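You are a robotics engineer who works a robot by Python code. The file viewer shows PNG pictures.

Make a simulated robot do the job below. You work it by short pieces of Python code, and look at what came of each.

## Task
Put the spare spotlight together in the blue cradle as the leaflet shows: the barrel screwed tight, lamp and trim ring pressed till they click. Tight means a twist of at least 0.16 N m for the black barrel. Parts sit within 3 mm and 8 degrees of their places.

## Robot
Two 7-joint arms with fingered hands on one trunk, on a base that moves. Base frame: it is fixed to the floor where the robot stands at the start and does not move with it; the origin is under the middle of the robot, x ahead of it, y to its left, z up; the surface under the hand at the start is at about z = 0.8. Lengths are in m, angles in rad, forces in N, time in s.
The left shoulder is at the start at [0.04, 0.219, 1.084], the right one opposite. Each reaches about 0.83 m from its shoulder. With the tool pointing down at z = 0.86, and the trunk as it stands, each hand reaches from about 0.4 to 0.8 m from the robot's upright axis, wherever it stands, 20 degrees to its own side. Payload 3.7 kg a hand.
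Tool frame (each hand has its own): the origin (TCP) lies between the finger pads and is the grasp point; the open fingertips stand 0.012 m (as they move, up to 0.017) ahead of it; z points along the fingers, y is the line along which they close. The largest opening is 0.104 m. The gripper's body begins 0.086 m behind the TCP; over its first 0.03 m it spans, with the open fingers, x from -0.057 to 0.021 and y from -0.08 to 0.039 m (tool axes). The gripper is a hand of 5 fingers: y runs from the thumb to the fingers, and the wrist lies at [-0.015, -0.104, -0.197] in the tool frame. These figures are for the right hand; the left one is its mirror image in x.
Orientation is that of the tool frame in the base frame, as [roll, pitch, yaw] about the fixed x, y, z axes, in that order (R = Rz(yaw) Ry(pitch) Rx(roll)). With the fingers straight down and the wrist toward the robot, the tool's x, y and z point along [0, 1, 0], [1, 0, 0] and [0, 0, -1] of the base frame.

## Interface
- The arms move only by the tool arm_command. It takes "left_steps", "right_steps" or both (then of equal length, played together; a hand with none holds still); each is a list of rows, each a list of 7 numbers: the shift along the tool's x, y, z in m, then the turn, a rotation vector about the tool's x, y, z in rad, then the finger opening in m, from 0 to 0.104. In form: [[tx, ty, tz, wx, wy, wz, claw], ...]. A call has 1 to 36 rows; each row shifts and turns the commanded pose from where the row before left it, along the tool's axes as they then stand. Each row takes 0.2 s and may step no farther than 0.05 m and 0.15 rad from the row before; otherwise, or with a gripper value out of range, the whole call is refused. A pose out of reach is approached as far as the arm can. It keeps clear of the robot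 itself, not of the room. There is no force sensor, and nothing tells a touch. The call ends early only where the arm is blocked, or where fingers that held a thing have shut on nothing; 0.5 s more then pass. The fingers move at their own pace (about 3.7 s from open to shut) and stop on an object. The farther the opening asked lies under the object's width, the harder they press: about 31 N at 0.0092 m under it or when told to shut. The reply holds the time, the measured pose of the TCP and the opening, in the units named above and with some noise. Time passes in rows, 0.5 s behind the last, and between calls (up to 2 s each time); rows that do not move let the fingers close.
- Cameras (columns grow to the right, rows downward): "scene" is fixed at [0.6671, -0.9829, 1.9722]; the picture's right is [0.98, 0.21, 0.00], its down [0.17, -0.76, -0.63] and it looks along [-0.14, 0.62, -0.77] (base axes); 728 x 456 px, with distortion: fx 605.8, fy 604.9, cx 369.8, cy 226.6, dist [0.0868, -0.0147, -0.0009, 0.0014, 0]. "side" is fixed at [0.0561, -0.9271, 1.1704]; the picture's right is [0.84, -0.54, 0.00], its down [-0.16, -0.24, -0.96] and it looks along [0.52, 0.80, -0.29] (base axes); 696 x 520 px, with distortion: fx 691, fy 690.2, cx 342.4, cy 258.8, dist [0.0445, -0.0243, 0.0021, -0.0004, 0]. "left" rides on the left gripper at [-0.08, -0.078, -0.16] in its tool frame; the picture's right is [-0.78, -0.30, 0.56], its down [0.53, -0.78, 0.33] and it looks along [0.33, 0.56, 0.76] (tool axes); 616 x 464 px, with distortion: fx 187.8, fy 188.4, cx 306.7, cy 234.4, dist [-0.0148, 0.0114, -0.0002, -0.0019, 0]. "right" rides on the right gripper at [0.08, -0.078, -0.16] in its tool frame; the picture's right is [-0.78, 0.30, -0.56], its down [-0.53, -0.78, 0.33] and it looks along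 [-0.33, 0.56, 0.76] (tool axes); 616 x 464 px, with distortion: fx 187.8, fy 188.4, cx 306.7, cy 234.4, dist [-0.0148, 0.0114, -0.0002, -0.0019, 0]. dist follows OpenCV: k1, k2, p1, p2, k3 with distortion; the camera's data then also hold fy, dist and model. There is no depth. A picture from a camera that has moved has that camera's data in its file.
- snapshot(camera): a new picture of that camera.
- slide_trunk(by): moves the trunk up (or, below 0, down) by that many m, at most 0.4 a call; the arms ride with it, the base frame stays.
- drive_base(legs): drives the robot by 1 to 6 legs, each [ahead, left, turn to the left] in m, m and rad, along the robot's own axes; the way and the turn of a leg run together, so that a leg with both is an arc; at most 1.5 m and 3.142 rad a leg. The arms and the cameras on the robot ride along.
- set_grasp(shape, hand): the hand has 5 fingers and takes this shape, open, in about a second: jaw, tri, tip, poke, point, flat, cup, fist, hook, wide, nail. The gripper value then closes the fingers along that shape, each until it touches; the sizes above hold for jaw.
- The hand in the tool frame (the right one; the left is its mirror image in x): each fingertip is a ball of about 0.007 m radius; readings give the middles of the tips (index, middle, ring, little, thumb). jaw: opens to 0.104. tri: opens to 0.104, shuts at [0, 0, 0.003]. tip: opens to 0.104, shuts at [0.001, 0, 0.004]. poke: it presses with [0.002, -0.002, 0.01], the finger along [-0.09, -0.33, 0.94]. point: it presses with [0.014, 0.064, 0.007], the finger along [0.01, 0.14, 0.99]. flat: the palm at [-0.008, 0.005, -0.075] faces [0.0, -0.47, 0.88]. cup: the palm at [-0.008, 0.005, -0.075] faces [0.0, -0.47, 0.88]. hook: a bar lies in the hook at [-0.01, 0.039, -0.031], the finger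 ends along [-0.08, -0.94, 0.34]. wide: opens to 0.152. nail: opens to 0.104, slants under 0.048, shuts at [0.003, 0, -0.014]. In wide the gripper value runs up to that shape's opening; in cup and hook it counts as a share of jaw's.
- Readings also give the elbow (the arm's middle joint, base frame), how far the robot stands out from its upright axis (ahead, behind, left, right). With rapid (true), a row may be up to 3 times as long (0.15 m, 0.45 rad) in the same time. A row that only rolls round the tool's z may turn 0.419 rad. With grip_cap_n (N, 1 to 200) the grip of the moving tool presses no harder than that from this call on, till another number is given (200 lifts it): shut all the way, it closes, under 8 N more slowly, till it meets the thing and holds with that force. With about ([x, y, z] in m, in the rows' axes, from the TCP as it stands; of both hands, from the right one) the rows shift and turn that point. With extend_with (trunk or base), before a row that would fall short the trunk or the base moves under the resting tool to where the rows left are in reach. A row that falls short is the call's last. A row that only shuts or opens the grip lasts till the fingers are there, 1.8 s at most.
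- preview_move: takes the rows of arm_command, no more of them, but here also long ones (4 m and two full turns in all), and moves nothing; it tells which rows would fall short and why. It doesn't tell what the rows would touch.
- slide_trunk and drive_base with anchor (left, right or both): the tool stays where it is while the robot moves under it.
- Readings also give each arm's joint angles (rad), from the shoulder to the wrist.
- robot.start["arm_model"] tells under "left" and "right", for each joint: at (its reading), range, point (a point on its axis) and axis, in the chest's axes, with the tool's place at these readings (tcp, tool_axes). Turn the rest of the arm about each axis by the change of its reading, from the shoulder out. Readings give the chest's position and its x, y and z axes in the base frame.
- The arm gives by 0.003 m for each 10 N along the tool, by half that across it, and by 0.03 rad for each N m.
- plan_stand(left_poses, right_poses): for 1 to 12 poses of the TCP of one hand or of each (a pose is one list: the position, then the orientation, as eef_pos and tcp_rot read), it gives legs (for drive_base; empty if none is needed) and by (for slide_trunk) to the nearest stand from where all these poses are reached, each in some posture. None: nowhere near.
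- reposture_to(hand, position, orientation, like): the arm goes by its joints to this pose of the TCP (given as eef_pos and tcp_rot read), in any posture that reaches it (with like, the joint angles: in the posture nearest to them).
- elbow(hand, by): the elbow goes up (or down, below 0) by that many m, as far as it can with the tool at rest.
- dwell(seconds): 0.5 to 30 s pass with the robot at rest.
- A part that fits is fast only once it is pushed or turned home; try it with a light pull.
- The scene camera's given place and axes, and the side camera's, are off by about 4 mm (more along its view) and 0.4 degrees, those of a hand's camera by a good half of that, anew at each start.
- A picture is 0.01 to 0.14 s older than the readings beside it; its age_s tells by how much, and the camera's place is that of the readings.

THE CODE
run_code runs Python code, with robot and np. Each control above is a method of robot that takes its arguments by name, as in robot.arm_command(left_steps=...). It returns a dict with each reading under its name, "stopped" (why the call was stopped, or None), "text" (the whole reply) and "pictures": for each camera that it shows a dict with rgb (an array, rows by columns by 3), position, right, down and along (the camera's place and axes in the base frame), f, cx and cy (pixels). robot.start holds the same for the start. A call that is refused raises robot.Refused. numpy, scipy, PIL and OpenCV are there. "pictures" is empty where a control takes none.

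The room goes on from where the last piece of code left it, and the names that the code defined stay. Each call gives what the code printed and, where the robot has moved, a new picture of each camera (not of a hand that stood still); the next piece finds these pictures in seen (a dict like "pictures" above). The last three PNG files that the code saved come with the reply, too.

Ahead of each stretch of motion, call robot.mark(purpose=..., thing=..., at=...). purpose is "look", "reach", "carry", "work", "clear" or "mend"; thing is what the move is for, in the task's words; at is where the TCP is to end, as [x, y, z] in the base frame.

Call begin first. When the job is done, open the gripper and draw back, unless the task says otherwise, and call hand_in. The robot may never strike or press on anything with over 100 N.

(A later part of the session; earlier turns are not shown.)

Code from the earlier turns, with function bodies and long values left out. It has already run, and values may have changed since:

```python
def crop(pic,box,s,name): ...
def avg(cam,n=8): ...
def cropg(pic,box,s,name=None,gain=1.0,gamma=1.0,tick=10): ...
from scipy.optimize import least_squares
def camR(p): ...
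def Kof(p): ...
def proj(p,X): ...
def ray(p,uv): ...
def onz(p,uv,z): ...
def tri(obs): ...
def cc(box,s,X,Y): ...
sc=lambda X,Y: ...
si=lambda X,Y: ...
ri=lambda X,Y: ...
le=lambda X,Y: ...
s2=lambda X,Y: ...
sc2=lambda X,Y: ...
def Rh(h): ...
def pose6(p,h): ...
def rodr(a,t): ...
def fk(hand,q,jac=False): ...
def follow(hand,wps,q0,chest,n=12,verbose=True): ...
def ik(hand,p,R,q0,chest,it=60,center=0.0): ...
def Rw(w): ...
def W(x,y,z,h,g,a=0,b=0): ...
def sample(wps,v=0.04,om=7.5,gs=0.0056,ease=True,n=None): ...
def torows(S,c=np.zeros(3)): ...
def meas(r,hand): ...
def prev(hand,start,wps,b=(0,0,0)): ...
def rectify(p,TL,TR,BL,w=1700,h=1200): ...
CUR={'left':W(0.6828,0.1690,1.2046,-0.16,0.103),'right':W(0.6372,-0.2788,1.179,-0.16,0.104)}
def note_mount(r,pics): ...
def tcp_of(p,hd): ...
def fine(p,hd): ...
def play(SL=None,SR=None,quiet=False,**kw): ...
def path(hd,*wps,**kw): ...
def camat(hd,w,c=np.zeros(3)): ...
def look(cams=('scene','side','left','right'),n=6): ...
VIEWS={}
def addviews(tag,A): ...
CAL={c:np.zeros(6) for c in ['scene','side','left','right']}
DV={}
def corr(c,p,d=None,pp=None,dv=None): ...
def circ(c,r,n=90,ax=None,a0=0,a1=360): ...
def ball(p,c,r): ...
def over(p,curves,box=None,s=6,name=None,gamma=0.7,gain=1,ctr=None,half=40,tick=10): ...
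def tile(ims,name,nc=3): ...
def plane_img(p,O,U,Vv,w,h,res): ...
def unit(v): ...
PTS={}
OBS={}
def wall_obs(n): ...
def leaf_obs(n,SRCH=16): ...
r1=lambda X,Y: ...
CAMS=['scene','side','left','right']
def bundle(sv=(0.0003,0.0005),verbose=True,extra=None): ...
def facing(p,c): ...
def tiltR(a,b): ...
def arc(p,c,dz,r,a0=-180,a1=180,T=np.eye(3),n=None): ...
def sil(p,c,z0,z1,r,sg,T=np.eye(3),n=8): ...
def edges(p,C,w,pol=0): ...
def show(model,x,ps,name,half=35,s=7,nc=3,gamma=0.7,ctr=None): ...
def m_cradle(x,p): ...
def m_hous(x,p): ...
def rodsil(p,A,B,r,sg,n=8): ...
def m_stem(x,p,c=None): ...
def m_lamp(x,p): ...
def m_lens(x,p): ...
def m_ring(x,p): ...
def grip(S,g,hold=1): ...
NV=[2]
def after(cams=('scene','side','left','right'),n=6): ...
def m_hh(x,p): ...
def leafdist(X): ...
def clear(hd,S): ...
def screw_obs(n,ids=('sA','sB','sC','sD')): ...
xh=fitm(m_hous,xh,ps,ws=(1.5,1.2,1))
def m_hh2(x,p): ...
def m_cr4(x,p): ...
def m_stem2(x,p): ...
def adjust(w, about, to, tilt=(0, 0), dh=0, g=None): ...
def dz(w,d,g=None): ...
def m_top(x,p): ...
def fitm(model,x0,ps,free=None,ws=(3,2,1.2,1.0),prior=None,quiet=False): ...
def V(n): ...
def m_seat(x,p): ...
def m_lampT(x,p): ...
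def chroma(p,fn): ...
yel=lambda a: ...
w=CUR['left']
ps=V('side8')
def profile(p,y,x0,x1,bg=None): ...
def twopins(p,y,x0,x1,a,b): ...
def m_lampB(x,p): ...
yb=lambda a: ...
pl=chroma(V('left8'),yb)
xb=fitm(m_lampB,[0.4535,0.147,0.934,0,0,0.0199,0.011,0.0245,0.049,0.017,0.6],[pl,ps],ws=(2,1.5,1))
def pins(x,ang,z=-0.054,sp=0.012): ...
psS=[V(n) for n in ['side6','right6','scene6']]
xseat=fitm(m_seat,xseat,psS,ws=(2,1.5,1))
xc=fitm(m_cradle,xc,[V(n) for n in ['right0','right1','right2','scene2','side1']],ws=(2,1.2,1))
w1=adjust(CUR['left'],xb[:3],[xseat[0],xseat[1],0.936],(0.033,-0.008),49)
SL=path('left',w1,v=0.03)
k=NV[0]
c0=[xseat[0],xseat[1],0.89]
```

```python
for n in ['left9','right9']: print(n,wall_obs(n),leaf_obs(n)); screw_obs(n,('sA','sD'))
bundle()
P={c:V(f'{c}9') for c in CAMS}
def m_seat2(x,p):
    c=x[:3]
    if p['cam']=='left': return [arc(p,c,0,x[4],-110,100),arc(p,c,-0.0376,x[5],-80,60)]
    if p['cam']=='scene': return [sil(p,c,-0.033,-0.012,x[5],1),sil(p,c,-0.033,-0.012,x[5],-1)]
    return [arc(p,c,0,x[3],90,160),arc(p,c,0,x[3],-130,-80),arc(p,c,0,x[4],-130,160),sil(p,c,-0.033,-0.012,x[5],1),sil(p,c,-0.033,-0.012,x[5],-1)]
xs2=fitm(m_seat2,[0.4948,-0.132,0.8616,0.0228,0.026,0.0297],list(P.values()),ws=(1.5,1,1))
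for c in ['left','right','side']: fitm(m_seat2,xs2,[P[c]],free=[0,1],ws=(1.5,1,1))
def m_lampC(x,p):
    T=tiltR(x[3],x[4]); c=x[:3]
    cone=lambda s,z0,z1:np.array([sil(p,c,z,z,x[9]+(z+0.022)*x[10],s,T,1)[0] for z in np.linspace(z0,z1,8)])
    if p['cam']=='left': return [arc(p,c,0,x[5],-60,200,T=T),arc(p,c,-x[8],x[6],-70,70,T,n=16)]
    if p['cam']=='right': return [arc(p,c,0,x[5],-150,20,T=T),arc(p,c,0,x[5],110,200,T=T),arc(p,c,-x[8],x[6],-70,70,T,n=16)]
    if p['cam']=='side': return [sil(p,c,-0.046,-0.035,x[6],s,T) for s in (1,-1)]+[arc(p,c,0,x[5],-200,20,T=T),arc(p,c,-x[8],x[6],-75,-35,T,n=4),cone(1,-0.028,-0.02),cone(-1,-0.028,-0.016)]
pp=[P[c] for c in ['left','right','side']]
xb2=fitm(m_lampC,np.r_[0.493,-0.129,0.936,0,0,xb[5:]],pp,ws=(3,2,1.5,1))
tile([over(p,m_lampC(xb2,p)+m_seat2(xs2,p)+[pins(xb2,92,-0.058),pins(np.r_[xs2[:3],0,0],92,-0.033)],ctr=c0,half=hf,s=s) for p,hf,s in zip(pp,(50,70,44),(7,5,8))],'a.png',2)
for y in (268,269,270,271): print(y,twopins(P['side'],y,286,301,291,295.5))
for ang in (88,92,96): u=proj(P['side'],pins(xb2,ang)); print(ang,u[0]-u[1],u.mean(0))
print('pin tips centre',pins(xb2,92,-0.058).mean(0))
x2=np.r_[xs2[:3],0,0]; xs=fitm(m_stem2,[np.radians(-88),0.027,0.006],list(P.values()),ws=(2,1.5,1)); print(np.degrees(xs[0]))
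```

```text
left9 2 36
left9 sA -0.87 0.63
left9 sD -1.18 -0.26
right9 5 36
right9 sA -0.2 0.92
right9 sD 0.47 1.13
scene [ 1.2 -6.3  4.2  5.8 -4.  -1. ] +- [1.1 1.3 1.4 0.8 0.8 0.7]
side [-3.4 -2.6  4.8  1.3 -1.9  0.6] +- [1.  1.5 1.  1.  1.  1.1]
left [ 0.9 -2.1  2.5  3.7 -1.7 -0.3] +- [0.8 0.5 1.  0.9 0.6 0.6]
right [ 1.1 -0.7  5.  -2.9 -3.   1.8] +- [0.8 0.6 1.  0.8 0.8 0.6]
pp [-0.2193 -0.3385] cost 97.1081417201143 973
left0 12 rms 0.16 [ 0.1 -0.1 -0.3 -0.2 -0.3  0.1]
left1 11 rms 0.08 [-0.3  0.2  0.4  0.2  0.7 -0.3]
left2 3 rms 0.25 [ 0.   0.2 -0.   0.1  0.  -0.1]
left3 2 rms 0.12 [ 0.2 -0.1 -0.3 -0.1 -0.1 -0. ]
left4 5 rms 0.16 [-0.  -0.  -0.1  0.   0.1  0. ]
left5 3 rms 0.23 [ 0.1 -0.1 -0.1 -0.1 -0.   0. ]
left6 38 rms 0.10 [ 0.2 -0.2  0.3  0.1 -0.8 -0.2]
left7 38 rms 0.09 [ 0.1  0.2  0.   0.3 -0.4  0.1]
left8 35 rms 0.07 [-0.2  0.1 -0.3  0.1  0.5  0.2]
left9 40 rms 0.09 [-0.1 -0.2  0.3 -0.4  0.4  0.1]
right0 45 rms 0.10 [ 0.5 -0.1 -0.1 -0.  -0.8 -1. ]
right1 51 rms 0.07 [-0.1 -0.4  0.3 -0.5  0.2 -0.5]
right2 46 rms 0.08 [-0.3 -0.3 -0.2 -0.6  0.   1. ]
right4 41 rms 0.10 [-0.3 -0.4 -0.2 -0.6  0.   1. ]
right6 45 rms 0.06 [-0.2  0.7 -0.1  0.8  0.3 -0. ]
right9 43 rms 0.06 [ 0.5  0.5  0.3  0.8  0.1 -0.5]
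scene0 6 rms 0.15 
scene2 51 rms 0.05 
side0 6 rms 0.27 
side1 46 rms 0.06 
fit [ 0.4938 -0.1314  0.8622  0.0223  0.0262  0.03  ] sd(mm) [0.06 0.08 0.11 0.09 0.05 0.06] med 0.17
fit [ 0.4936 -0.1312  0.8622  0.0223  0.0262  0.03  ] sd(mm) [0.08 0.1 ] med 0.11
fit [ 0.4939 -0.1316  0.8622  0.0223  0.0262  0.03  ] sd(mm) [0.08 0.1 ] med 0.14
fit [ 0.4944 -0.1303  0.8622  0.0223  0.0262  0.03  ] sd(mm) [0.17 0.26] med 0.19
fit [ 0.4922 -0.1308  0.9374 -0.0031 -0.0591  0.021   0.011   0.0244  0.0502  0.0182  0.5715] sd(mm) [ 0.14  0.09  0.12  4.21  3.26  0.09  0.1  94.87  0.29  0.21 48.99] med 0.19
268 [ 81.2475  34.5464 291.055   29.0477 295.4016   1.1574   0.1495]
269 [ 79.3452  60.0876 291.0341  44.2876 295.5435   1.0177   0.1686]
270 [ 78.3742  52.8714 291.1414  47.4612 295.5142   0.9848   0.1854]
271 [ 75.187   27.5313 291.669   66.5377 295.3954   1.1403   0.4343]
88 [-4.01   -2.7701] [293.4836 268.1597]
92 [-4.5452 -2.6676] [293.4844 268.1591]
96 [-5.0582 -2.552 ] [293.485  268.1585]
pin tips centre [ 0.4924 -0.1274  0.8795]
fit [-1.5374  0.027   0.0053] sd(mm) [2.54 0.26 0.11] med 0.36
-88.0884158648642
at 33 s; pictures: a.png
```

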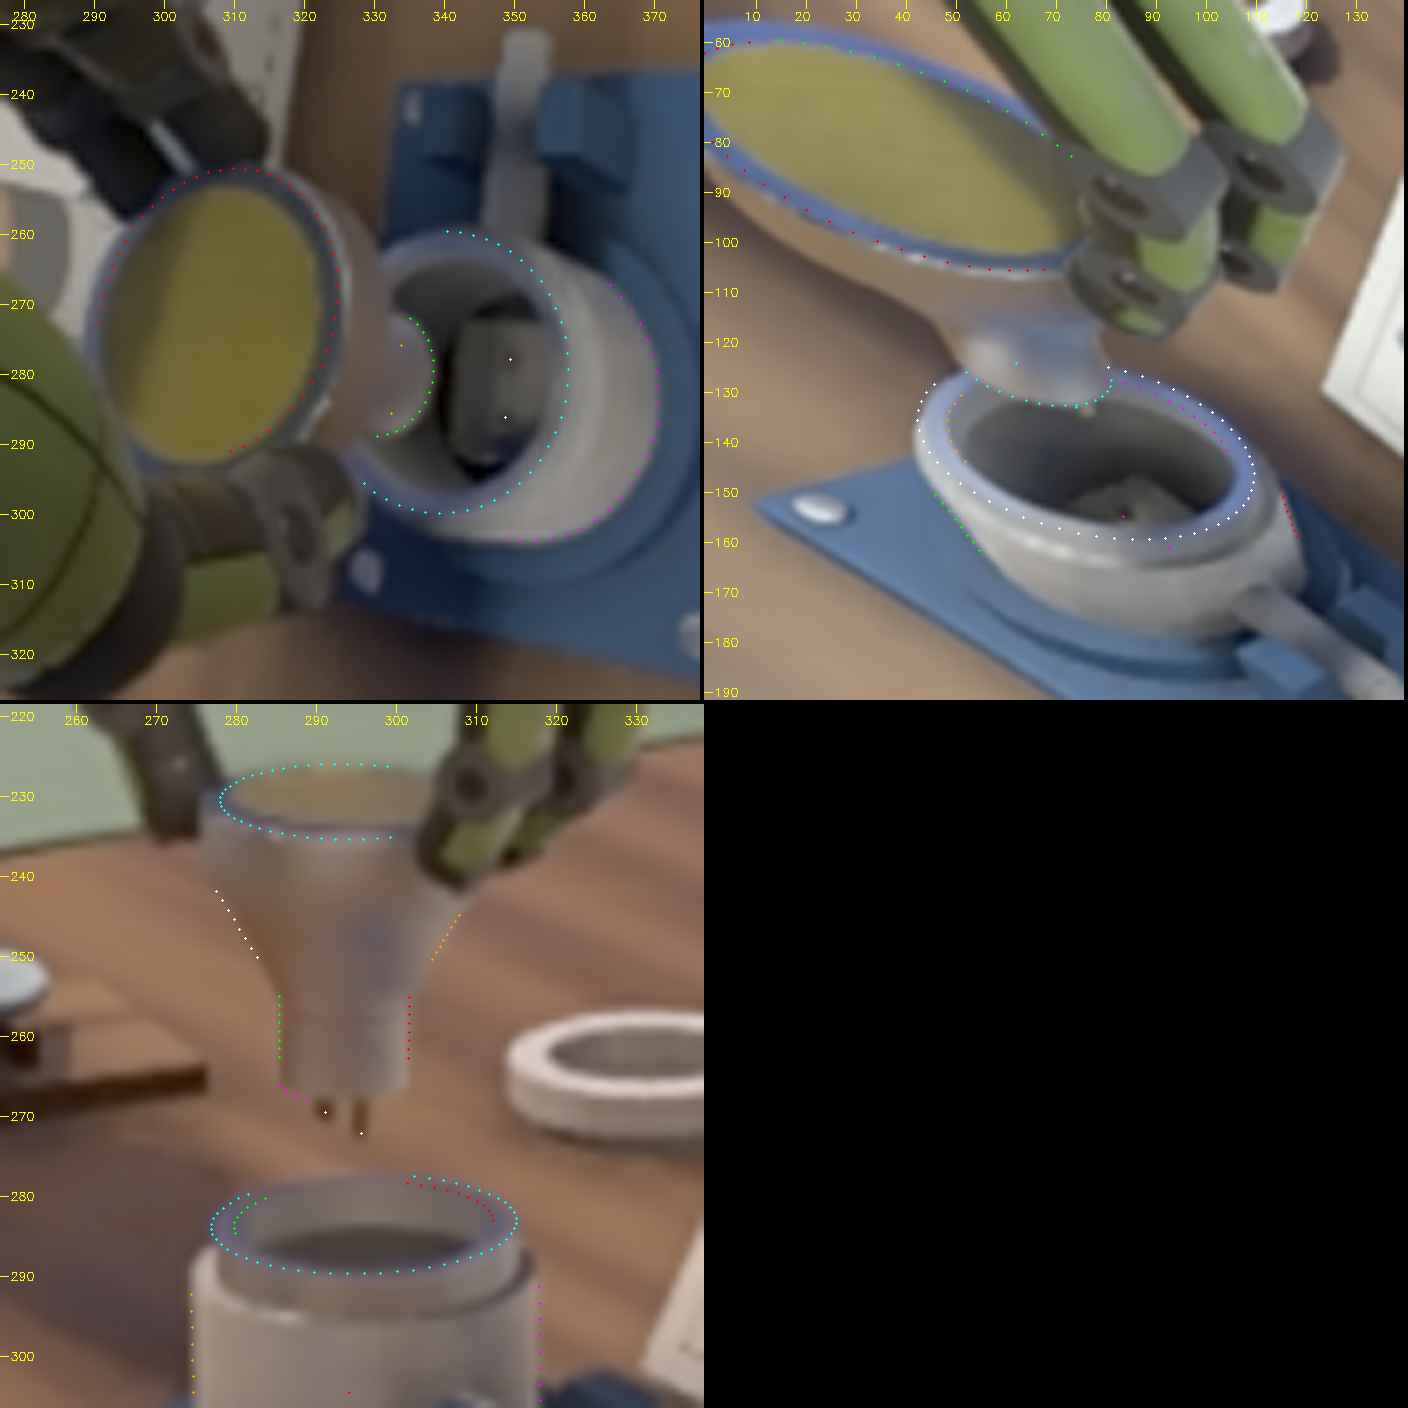

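```python
yb=lambda a:((a[...,0]+a[...,1])/2-a[...,2])*1.5+100
def ych(p): q=chroma(p,yb); q['Y']=True; return q
def m_lampD(x,p):
    T=tiltR(x[3],x[4]); c=x[:3]
    cone=lambda s,z0,z1:np.array([sil(p,c,z,z,x[9]+(z+0.022)*x[10],s,T,1)[0] for z in np.linspace(z0,z1,8)])
    if p.get('Y'):
        rg={'left':[(-60,200)],'right':[(-150,20),(110,200)],'side':[(-200,20)]}[p['cam']]
        return [(arc(p,c,0,x[5],a,b,T=T),-1) for a,b in rg]
    if p['cam']=='left': return [(arc(p,c,-x[8],x[6],-70,70,T,n=16),-1)]
    if p['cam']=='right': return [(arc(p,c,-x[8],x[6],-60,60,T,n=16),-1)]
    if p['cam']=='side': return [sil(p,c,-0.046,-0.035,x[6],s,T) for s in (1,-1)]+[sil(p,c,-0.009,-0.004,x[7],-1,T,4),arc(p,c,-x[8],x[6],-75,-35,T,n=4),arc(p,c,-x[8],x[6],35,75,T,n=4),cone(1,-0.028,-0.02),cone(-1,-0.028,-0.016)]
pq=pp+[ych(p) for p in pp]
xb2=fitm(m_lampD,np.r_[0.492,-0.130,0.937,0,-0.03,xb[5:]],pq,ws=(3,2,1.5,1))
tile([over(p,[C[0] if isinstance(C,tuple) else C for C in m_lampD(xb2,p)+m_lampD(xb2,ych(p))]+[pins(xb2,92,-0.058)],ctr=c0,half=hf,s=s) for p,hf,s in zip(pp,(44,66,44),(6,4,6))],'a.png',3)
print('pin tips centre',pins(xb2,92,-0.058).mean(0), proj(P['side'],pins(xb2,92)))
print(tri([(P['side'],(295.45,272.2)),(P['right'],(76.1,133.4))]),pins(xb2,92,-0.058)[1])
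```

```text
fit [ 0.4934 -0.1287  0.9369  0.0184 -0.025   0.0197  0.0111  0.0244  0.0504  0.0181  0.5877] sd(mm) [ 0.12  0.08  0.11  3.76  2.84  0.08  0.1   0.25  0.25  0.22 51.48] med 0.14
pin tips centre [ 0.4923 -0.1273  0.8789] [[291.143  267.2877]
 [295.684  269.684 ]]
(array([ 0.493 , -0.1339,  0.8792]), array([[ 0.7058,  0.0514],
       [-1.3116, -0.17  ]])) [ 0.4925 -0.1333  0.8788]
at 33 s; pictures: a.png
```

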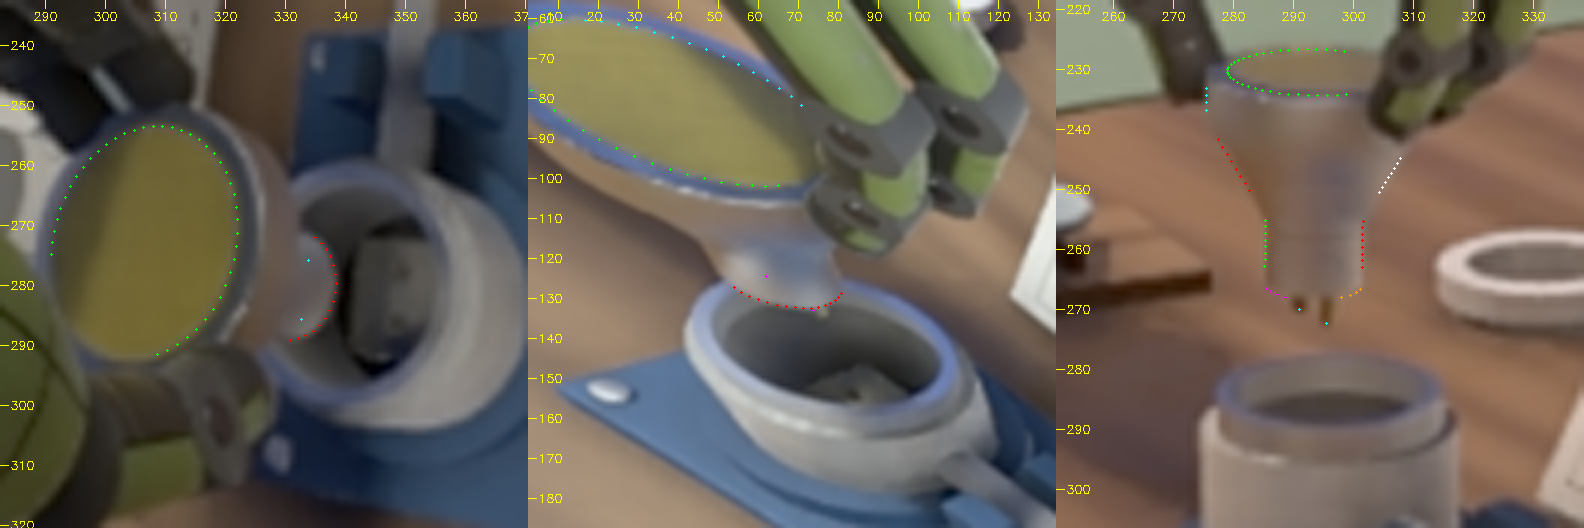

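```python
w1=adjust(CUR['left'],[0.4924,-0.1274,0.8789],[0.4938,-0.1314,0.858],(0.018,-0.025),0.5)
SL=path('left',w1,dz(w1,-0.0245),v=[0.01,0.008])
r=play(SL); A=after(n=10); k=NV[0]
def resect(n):
    # refine one hand-camera view against the known points
    leaf_obs(n); c,p0=VIEWS[n]; js=[j for (m,j) in OBS if m==n]
    if len(js)<3: print('few points',n,len(js)); return
    X=np.array([PTS[j] for j in js]); U=np.array([OBS[(n,j)] for j in js]); sg=np.r_[[0.0004]*3,[0.0007]*3]
    s=least_squares(lambda d:np.r_[((proj(corr(c,p0,dv=d*sg),X)-U)/0.2).ravel(),d],np.zeros(6),loss='soft_l1'); DV[n]=s.x*sg; print(n,len(js),(DV[n]*1000).round(2))
for c in ('left','right'): resect(f'{c}{k}')
P={c:V(f'{c}{k}') for c in CAMS}; pp=[P[c] for c in ['left','right','side']]
def m_seat3(x,p):
    c=x[:3]
    if p['cam']=='left': return [arc(p,c,0,x[4],-50,70),arc(p,c,-0.0376,x[5],-60,70)]
    return [arc(p,c,0,x[4],-70,20),sil(p,c,-0.033,-0.012,x[5],1),sil(p,c,-0.033,-0.012,x[5],-1)]
xs3=fitm(m_seat3,xs2,pp,free=[0,1],ws=(1.5,1))
xb3=fitm(m_lampD,np.r_[0.4938,-0.1314,0.8915,0,0,xb2[5:]],[ych(p) for p in pp],free=[0,1,2,3,4],ws=(3,2,1))
tile([over(p,[C[0] if isinstance(C,tuple) else C for C in m_lampD(xb3,ych(p))+m_seat3(xs3,p)],ctr=[0.494,-0.131,0.865],half=hf,s=s) for p,hf,s in zip(pp,(44,66,44),(6,4,6))],'a.png',3)
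```

```text
left t 35.1 cmd [  0.4914  -0.1325   0.891  -55.47    -1.718    1.9984   0.034 ] 
   meas [  0.4909  -0.1313   0.891  -55.7591  -1.294    1.9482   0.0392] 
   fine None
   tips [[-0.0074, 0.0262, 0.0036], [0.0092, 0.0289, 0.0045], [-0.0004, -0.0276, 0.0033]] q [0.958, 0.293, -1.237, 2.065, 0.693, -1.389, 0.562] elb [0.4213, 0.2435, 0.9912]
["left joints allow a turn about the tool's z of: [3.491, -0.873]"]
view 10 left fine [  0.4905  -0.1317   0.8909 -55.6886  -1.3382   1.8966]
view 10 right fine [ 0.4759 -0.4246  1.0159  9.8066  0.1954  0.035 ]
left10 39 [ 0.13 -0.39 -0.37 -0.27  0.46 -0.23]
right10 37 [ 0.49  0.65  0.19  0.63  0.01 -0.55]
fit [ 0.494  -0.1314  0.8622  0.0223  0.0262  0.03  ] sd(mm) [0.06 0.09] med 0.11
fit [ 0.4942 -0.1305  0.8915  0.0335  0.0109  0.0197  0.0111  0.0244  0.0504  0.0181  0.5877] sd(mm) [0.07 0.07 0.09 4.83 4.89] med 0.11
at 35 s; pictures: scene, left, side, a.png
```

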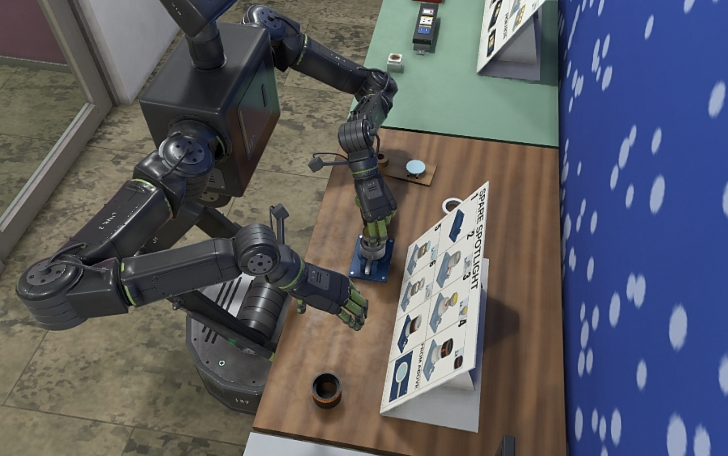

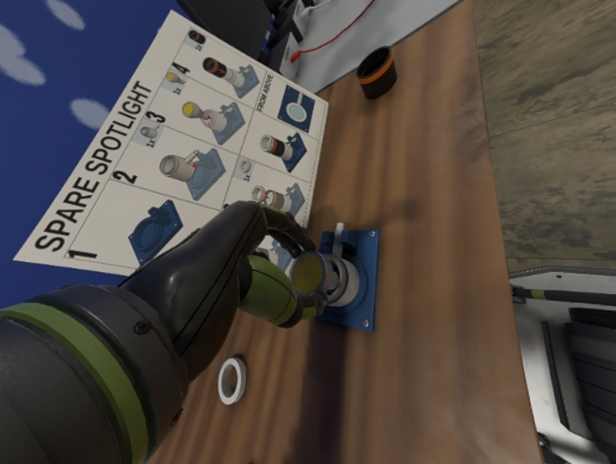

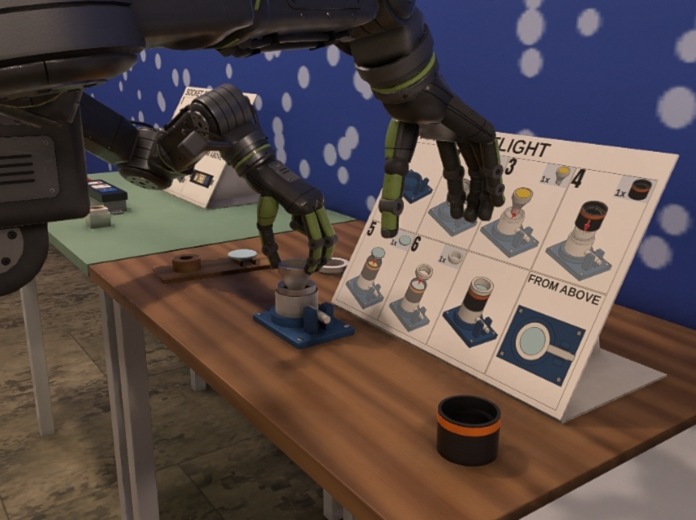

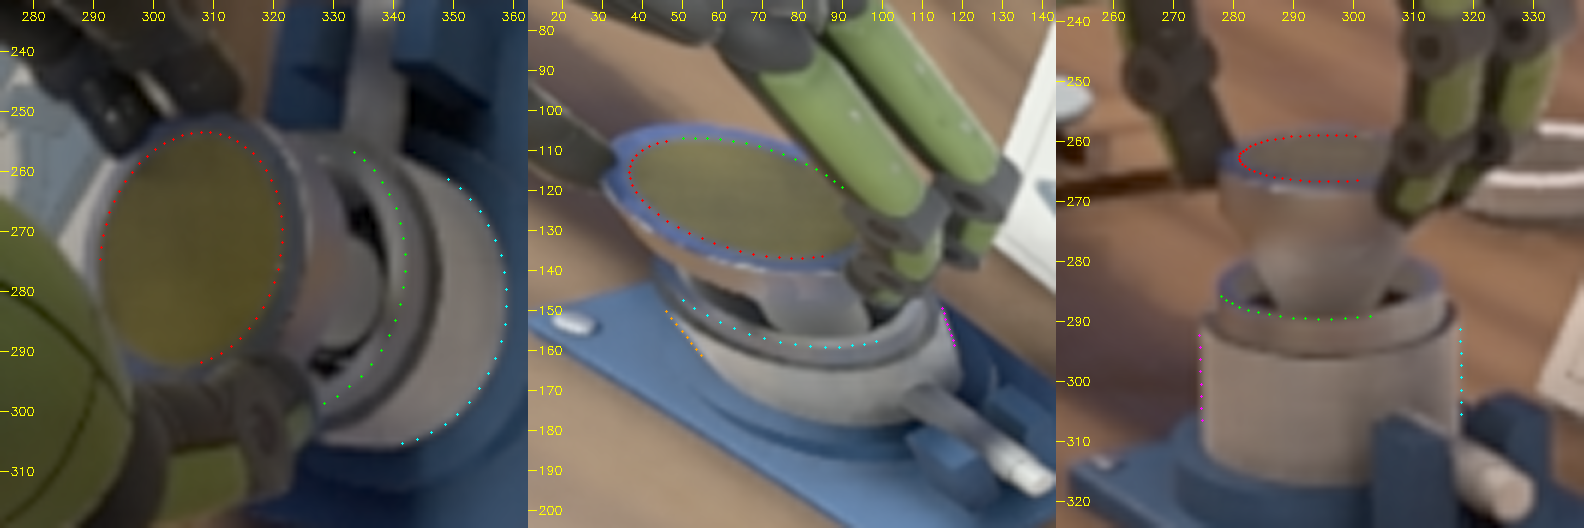

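```python
def carry(pa,pb,x):
    D=camR(pb).T@camR(pa); y=np.array(x,float); y[:3]=pb['position']+D@(x[:3]-pa['position']); ax=D@tiltR(x[3],x[4])[:,2]; y[3:5]=ax[:2]; return y
xp=carry(V('left9'),V('left10'),xb2); print(xp[:5],pins(xp,92,-0.058).mean(0))
xq=fitm(m_lampD,xp,[P['left']]+[ych(p) for p in pp],free=[0,1,2,3,4],ws=(1.5,1)); print(pins(xq,92,-0.058).mean(0))
tile([cropg(V(n),(280,240,360,310),9,gamma=0.55) for n in ('left9','left10')],'a.png',2)
```

```text
[ 0.4942 -0.1307  0.8912  0.0071 -0.003 ] [ 0.4938 -0.1305  0.8332]
fit [ 0.4943 -0.1304  0.8914  0.0192  0.0065  0.0197  0.0111  0.0244  0.0504  0.0181  0.5877] sd(mm) [0.06 0.07 0.09 3.5  3.15] med 0.1
[ 0.4932 -0.1308  0.8335]
at 35 s; pictures: a.png
```

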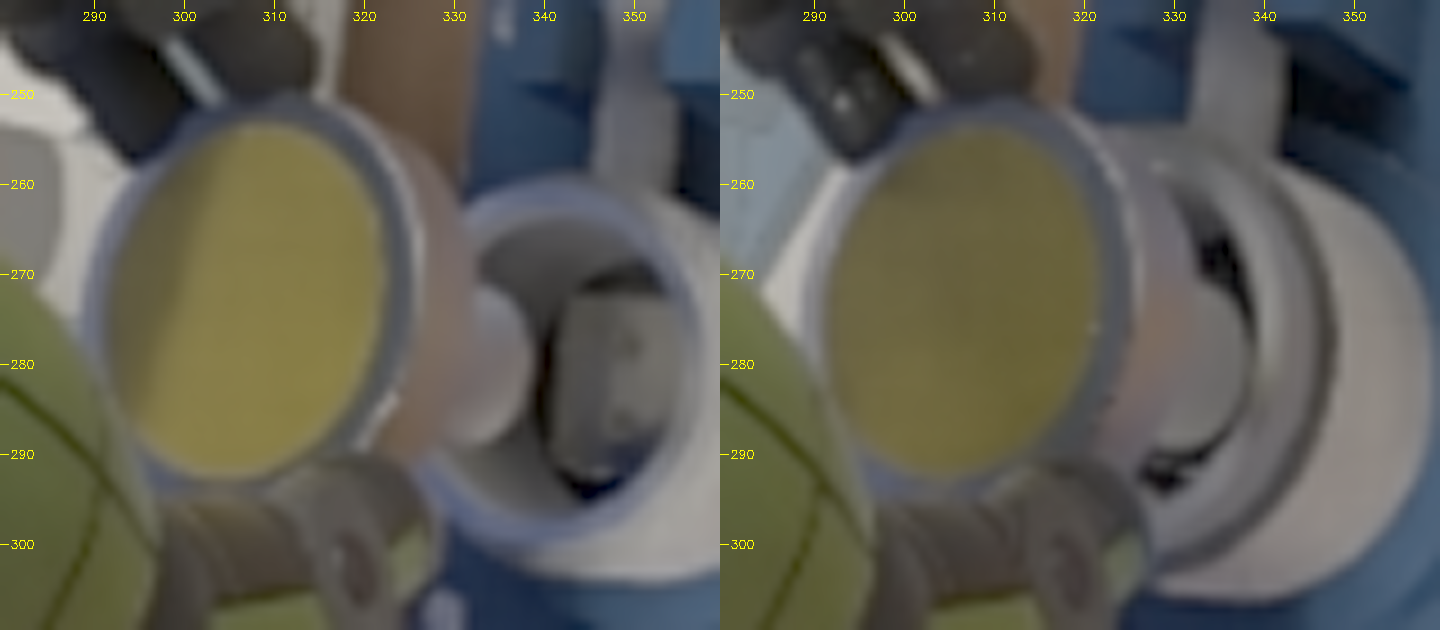

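```python
robot.mark(purpose='work',thing='lamp',at=[0.4915,-0.133,0.876])
w1=CUR['left'].copy(); w1[:3]+=[0.0003,-0.0008,-0.003]
SL=path('left',w1,dz(w1,-0.0115),v=0.003)
r=play(SL,grip_cap_n=31)
def lampcheck(z0):
    global P,pp
    A=after(n=8); k=NV[0]
    for c in ('left','right'): resect(f'{c}{k}')
    P={c:V(f'{c}{k}') for c in CAMS}; pp=[P[c] for c in ['left','right','side']]
    xs3=fitm(m_seat3,xs2,pp,free=[0,1,2],ws=(1.5,1))
    x=fitm(m_lampD,np.r_[0.494,-0.1314,z0,0,0,xb2[5:]],[ych(p) for p in pp],free=[0,1,2,3,4],ws=(4,3,2,1))
    tile([over(p,[C[0] if isinstance(C,tuple) else C for C in m_lampD(x,ych(p))+m_seat3(xs3,p)],ctr=[0.494,-0.131,0.865],half=hf,s=s) for p,hf,s in zip(pp,(44,66,44),(6,4,6))],'a.png',3)
    return x
xb4=lampcheck(r['left_eef_pos'][2]+0.001)
```

```text
left t 37.0 cmd [  0.4917  -0.1333   0.8765 -55.47    -1.718    1.9984   0.034 ] 
   meas [  0.4889  -0.1328   0.8788 -55.705   -1.5231   1.891    0.0385] 
   fine None
   tips [[-0.0074, 0.0262, 0.0036], [0.0092, 0.0289, 0.0045], [0.0, -0.0276, 0.0025]] q [0.934, 0.298, -1.255, 2.054, 0.663, -1.36, 0.557] elb [0.4158, 0.244, 0.9835]
["left joints allow a turn about the tool's z of: [3.491, -2.269]"]
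view 11 left fine [  0.49    -0.1324   0.8785 -55.6666  -1.5325   2.0286]
view 11 right fine [ 0.4756 -0.4247  1.0161  9.8026  0.1719  0.0301]
left11 39 [-0.26 -0.24 -0.48 -1.53  0.24  0.92]
right11 37 [ 0.48  0.65  0.24  0.64 -0.   -0.55]
fit [ 0.4941 -0.1314  0.8619  0.0223  0.0262  0.03  ] sd(mm) [0.08 0.11 0.14] med 0.1
fit [ 0.494  -0.1313  0.8799  0.0156  0.0104  0.0197  0.0111  0.0244  0.0504  0.0181  0.5877] sd(mm) [0.07 0.07 0.09 5.24 5.28] med 0.16
at 37 s; pictures: scene, left, side, a.png
```

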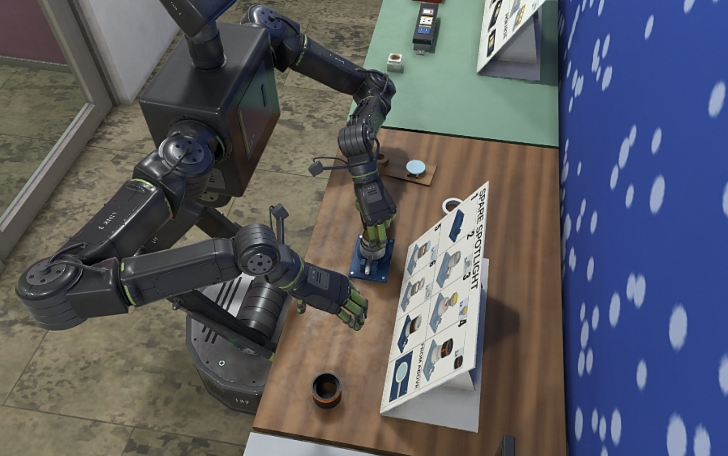

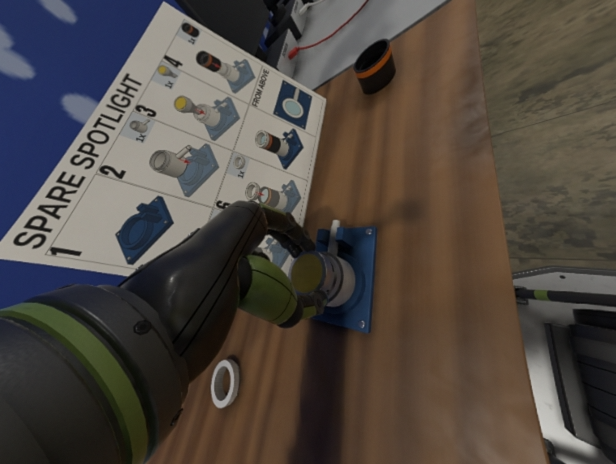

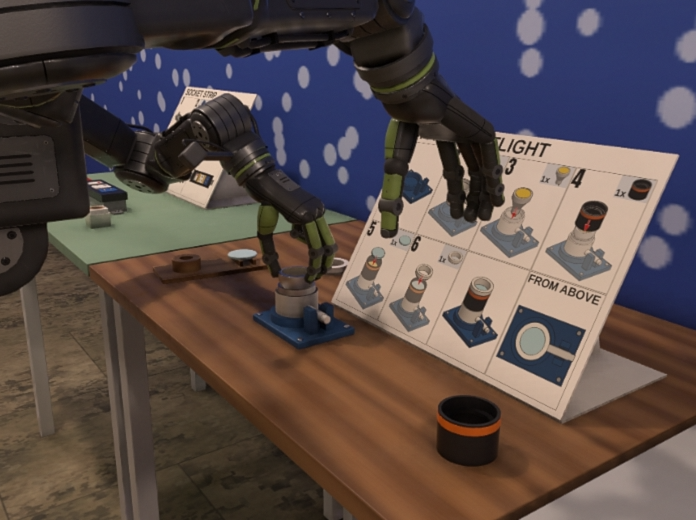

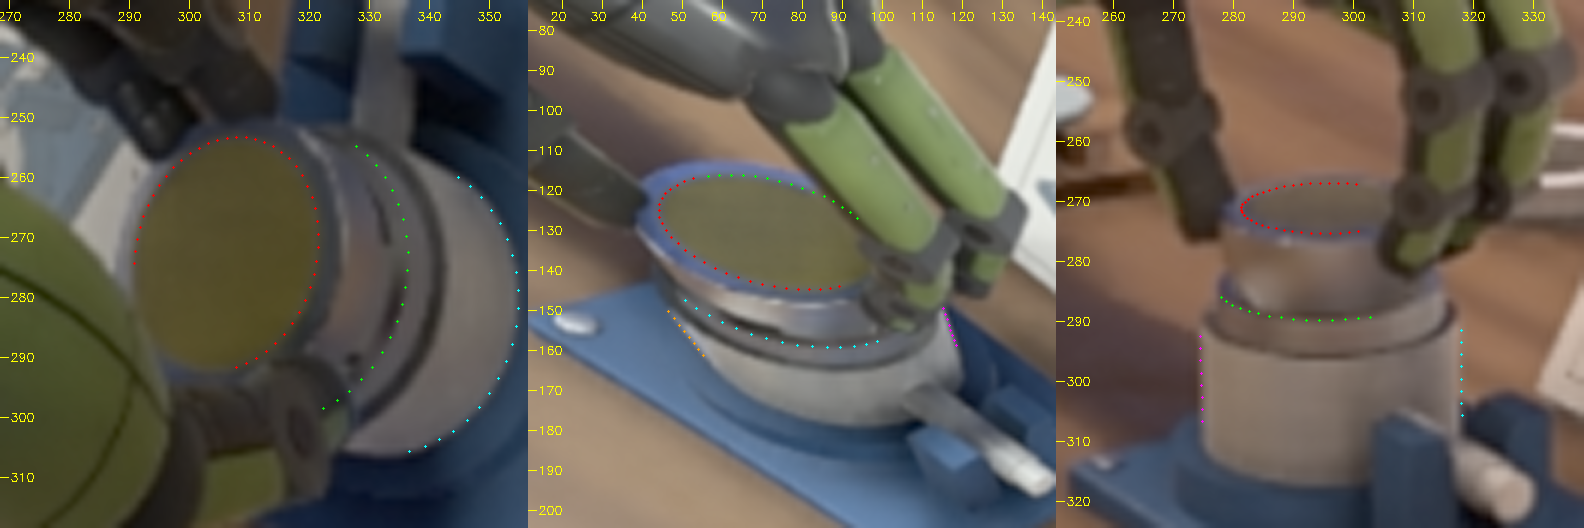

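```python
SL=path('left',dz(CUR['left'],-0.005),v=0.002)
r=play(SL)
xb5=lampcheck(r['left_eef_pos'][2]+0.002)
```

```text
left t 38.1 cmd [  0.4917  -0.1333   0.8715 -55.47    -1.718    1.9984   0.034 ] 
   meas [  0.4898  -0.1338   0.8794 -55.7085  -1.6376   2.0056   0.0392] 
   fine None
   tips [[-0.0074, 0.0262, 0.0036], [0.0088, 0.0283, 0.004], [0.0001, -0.0282, 0.0027]] q [0.932, 0.295, -1.255, 2.049, 0.66, -1.358, 0.555] elb [0.4172, 0.2403, 0.9812]
["left joints allow a turn about the tool's z of: [3.491, -1.047]"]
view 12 left fine [  0.4903  -0.1328   0.8775 -55.5739  -1.6547   2.0187]
view 12 right fine [ 0.4745 -0.4252  1.0165  9.7416  0.2574  0.1206]
left12 39 [-0.16 -0.81 -1.08 -1.42  0.41 -0.24]
right12 37 [ 0.08 -0.26  0.18 -0.27 -0.8   1.09]
fit [ 0.4939 -0.1313  0.8619  0.0223  0.0262  0.03  ] sd(mm) [0.09 0.11 0.14] med 0.12
fit [ 0.4938 -0.1315  0.8803  0.0288  0.0039  0.0197  0.0111  0.0244  0.0504  0.0181  0.5877] sd(mm) [0.08 0.07 0.09 5.26 5.13] med 0.16
at 38 s; pictures: scene, side, a.png
```

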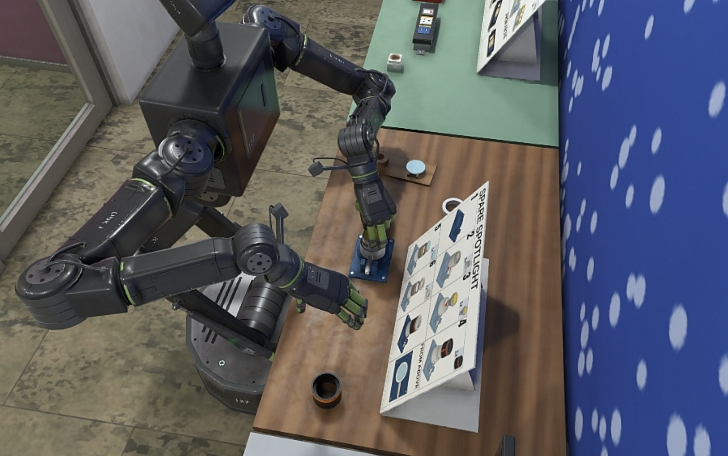

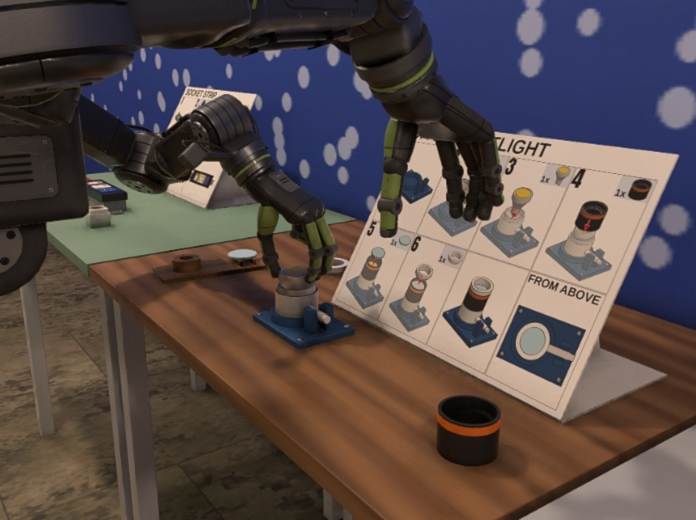

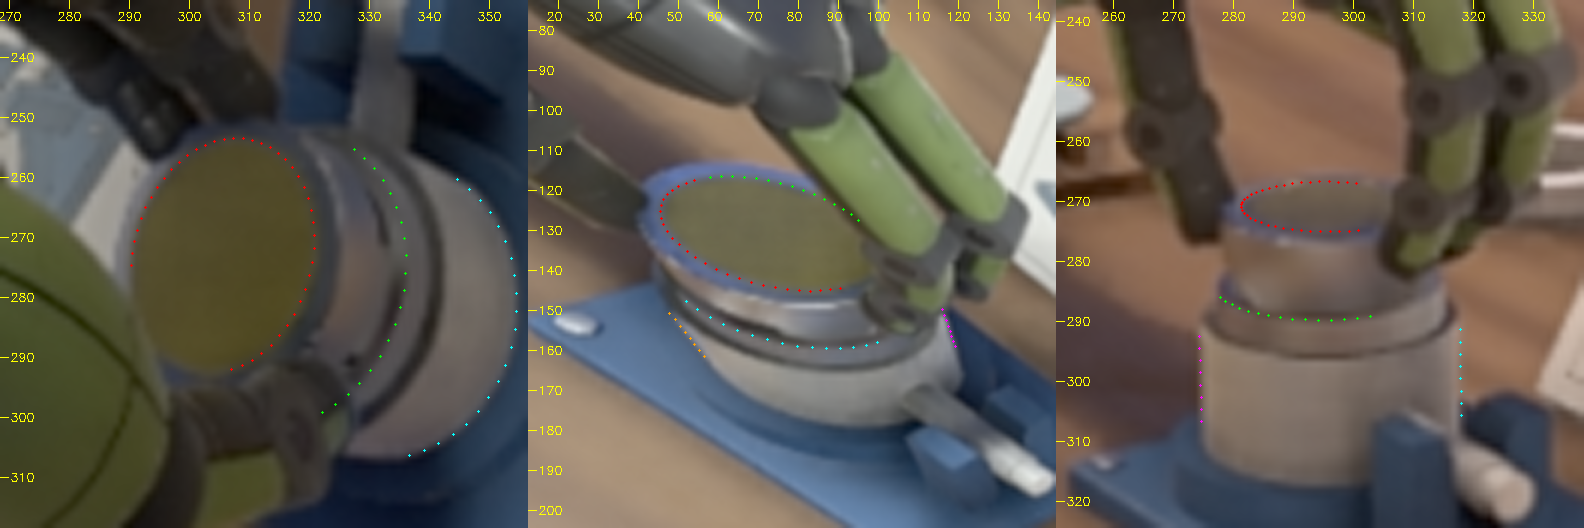

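```python
w1=CUR['left'].copy(); w1[2]=0.8817
r=play(path('left',w1,v=0.004))
xb6=lampcheck(0.882)
tile([cropg(V(n),(265,255,340,330),10,gamma=0.7) for n in ('side12',f'side{NV[0]}')],'b.png',2)
```

```text
left t 39.6 cmd [  0.4917  -0.1333   0.8817 -55.47    -1.718    1.9984   0.034 ] 
   meas [  0.4904  -0.1329   0.8822 -55.5882  -1.3512   1.9482   0.0382] 
   fine None
   tips [[-0.0085, 0.0257, 0.0033], [0.0089, 0.0283, 0.0039], [0.0001, -0.0282, 0.0027]] q [0.941, 0.293, -1.248, 2.054, 0.674, -1.372, 0.557] elb [0.4176, 0.2428, 0.9865]
["left joints allow a turn about the tool's z of: [3.491, -0.873]"]
view 13 left fine [  0.4906  -0.1338   0.8812 -55.6905  -1.2504   1.9226]
view 13 right fine [ 0.4751 -0.4254  1.0162  9.7654  0.2998  0.0715]
left13 39 [-0.64  0.18 -1.44 -0.94  0.88  1.29]
right13 37 [ 0.49 -0.45  0.54 -0.26 -0.6  -0.07]
fit [ 0.4939 -0.1315  0.8643  0.0223  0.0262  0.03  ] sd(mm) [0.1  0.15 0.18] med 0.25
fit [ 0.4941 -0.1318  0.8826  0.0245 -0.0002  0.0197  0.0111  0.0244  0.0504  0.0181  0.5877] sd(mm) [0.07 0.07 0.09 5.22 5.29] med 0.16
at 40 s; pictures: scene, left, side, a.png, b.png
```

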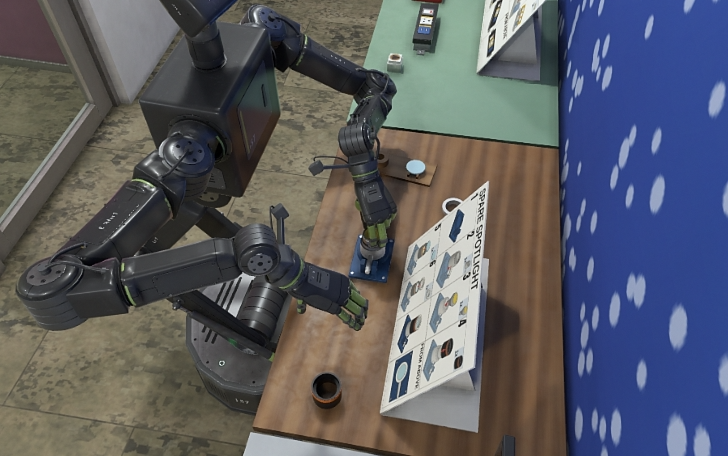

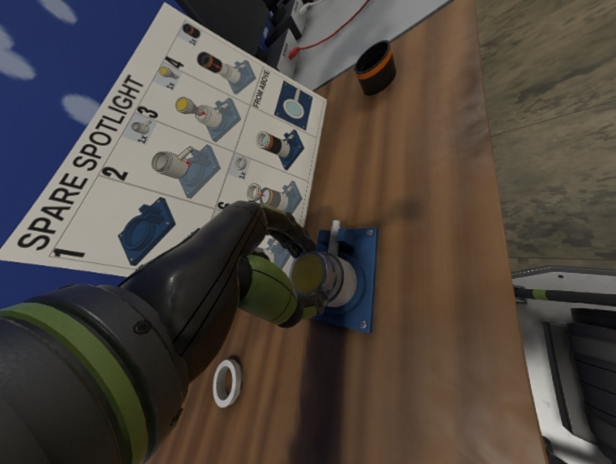

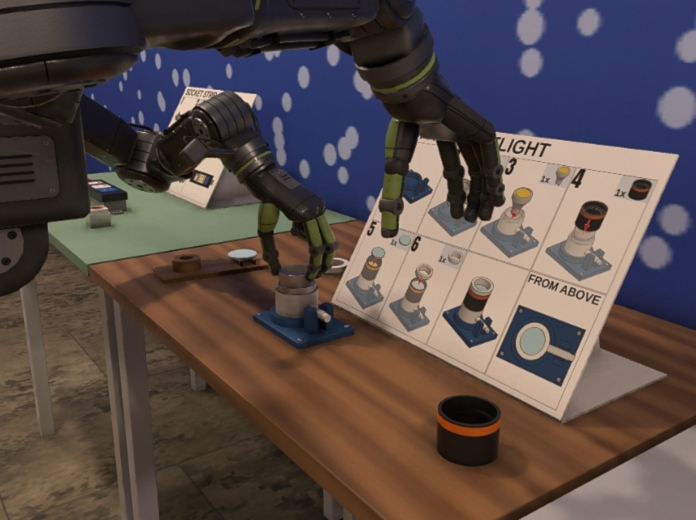

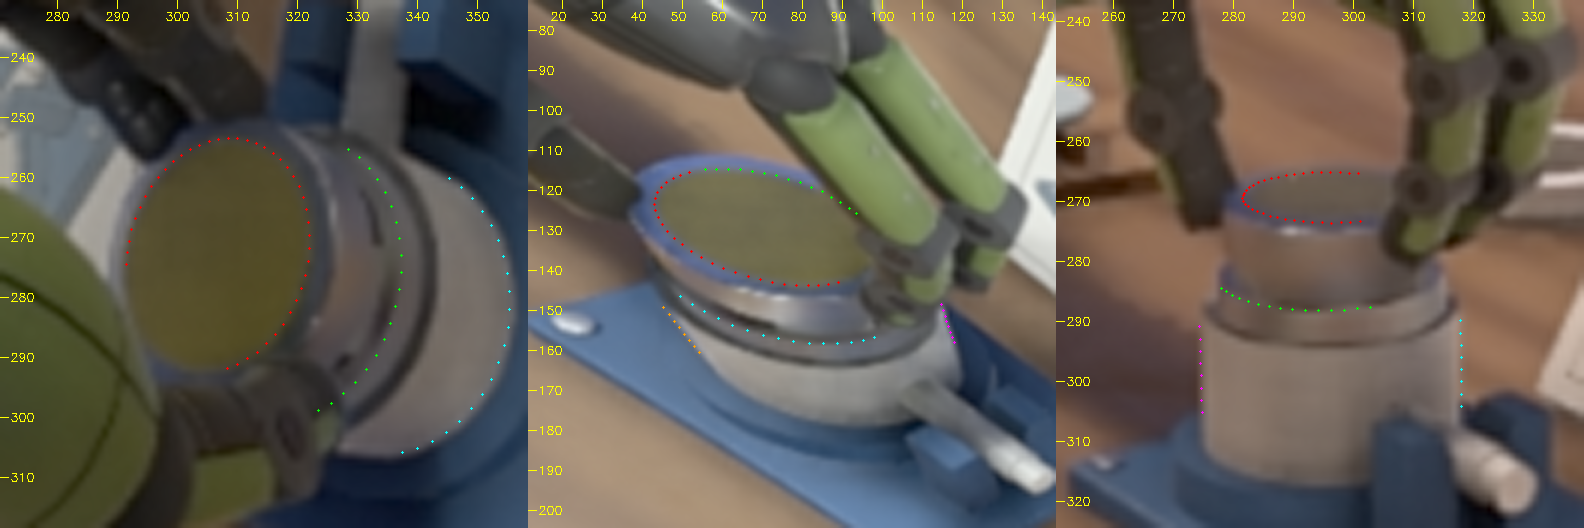

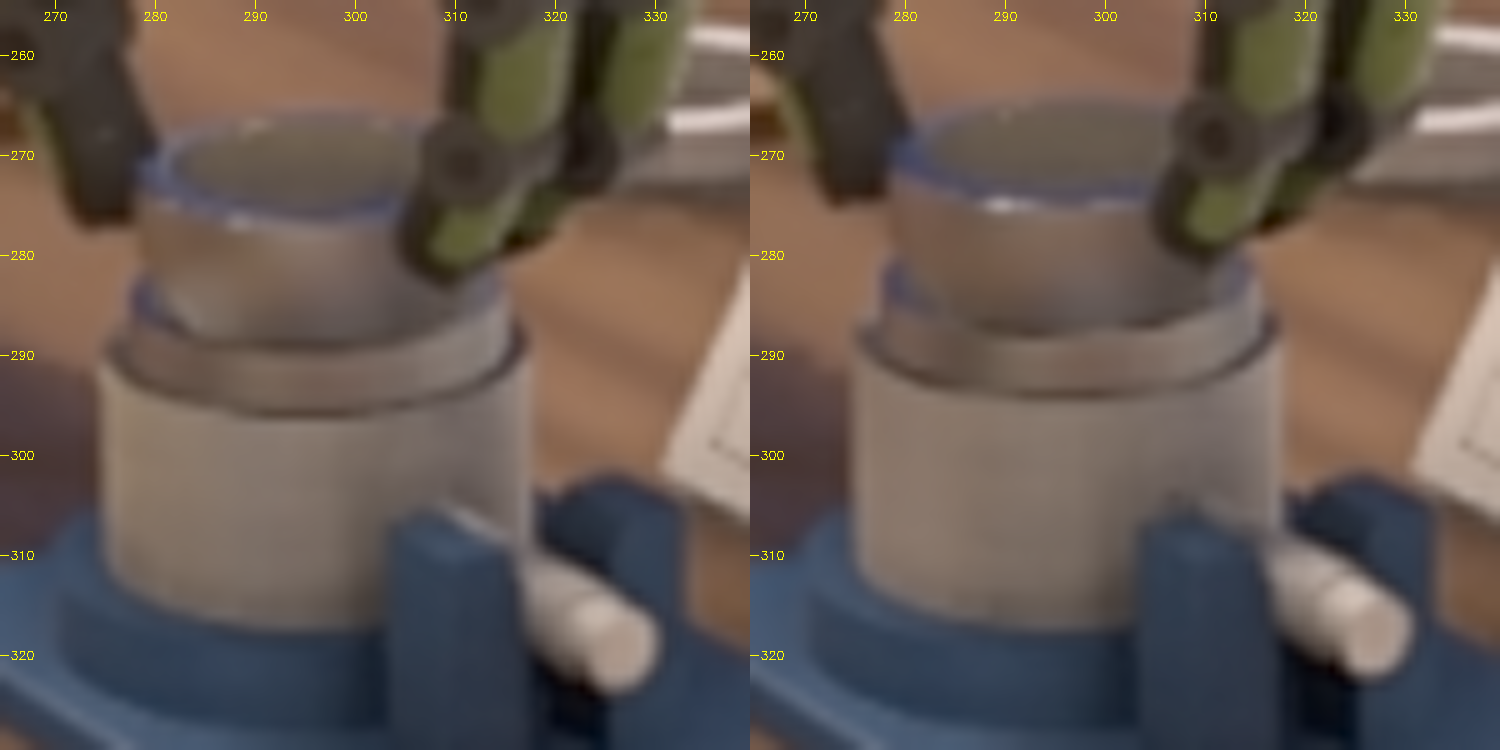

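```python
def m_bar(x,p):
    c=x[:3]; L=[(arc(p,c,0,x[4],100,260),1),(arc(p,c,-x[5],x[4],-80,80),1),(arc(p,c,-x[6],x[8],-75,75),1),(arc(p,c,-x[7],x[8],-75,75),-1)]
    if p['cam']=='side': L+=[(arc(p,c,0,x[3]),1),sil(p,c,-0.04,-0.016,x[4],1),sil(p,c,-0.04,-0.016,x[4],-1)]
    return L
psb=[V(n) for n in ['side1','scene2','right0','right1','left9','left10']]
c0b=tri([(psb[0],cc((420,380),8,396,247)),(psb[1],(326.3,385.8))])[0]; print(c0b)
xbar=fitm(m_bar,np.r_[c0b,0.026,0.0295,0.044,0.002,0.011,0.030],psb,ws=(3,2,1.5,1))
tile([over(p,[C[0] if isinstance(C,tuple) else C for C in m_bar(xbar,p)]+([arc(p,xbar[:3],-0.010,xbar[3],90,270),arc(p,xbar[:3],-0.010,0.022,90,270)] if p['cam']=='side' else []),ctr=xbar[:3]-[0,0,0.02],half=42 if p['cam']=='side' else 28,s=6 if p['cam']=='side' else 9,gamma=0.5) for p in psb],'a.png')
def m_lens(x,p): return [arc(p,x[:3],0,x[3],90,270),arc(p,x[:3],-x[4],x[3],-80,80)]
psn=[V(n) for n in ['left0','left1','left8','scene13','side13','side1']]
xn=fitm(m_lens,[0.548,0.161,0.826,0.025,0.004],psn,ws=(2,1.5,1)); show(m_lens,xn,psn,'b.png',half=26,s=10)
```

```text
[ 0.4779 -0.4935  0.8424]
fit [ 0.4768 -0.4938  0.8431  0.0302  0.0291  0.0412  0.0011  0.0099  0.0293] sd(mm) [0.04 0.04 0.06 0.08 0.06 0.11 0.11 0.12 0.09] med 0.13
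fit [0.5478 0.1613 0.8247 0.0255 0.0007] sd(mm) [0.06 0.07 0.1  0.05 0.15] med 0.11
at 40 s; pictures: a.png, b.png
```

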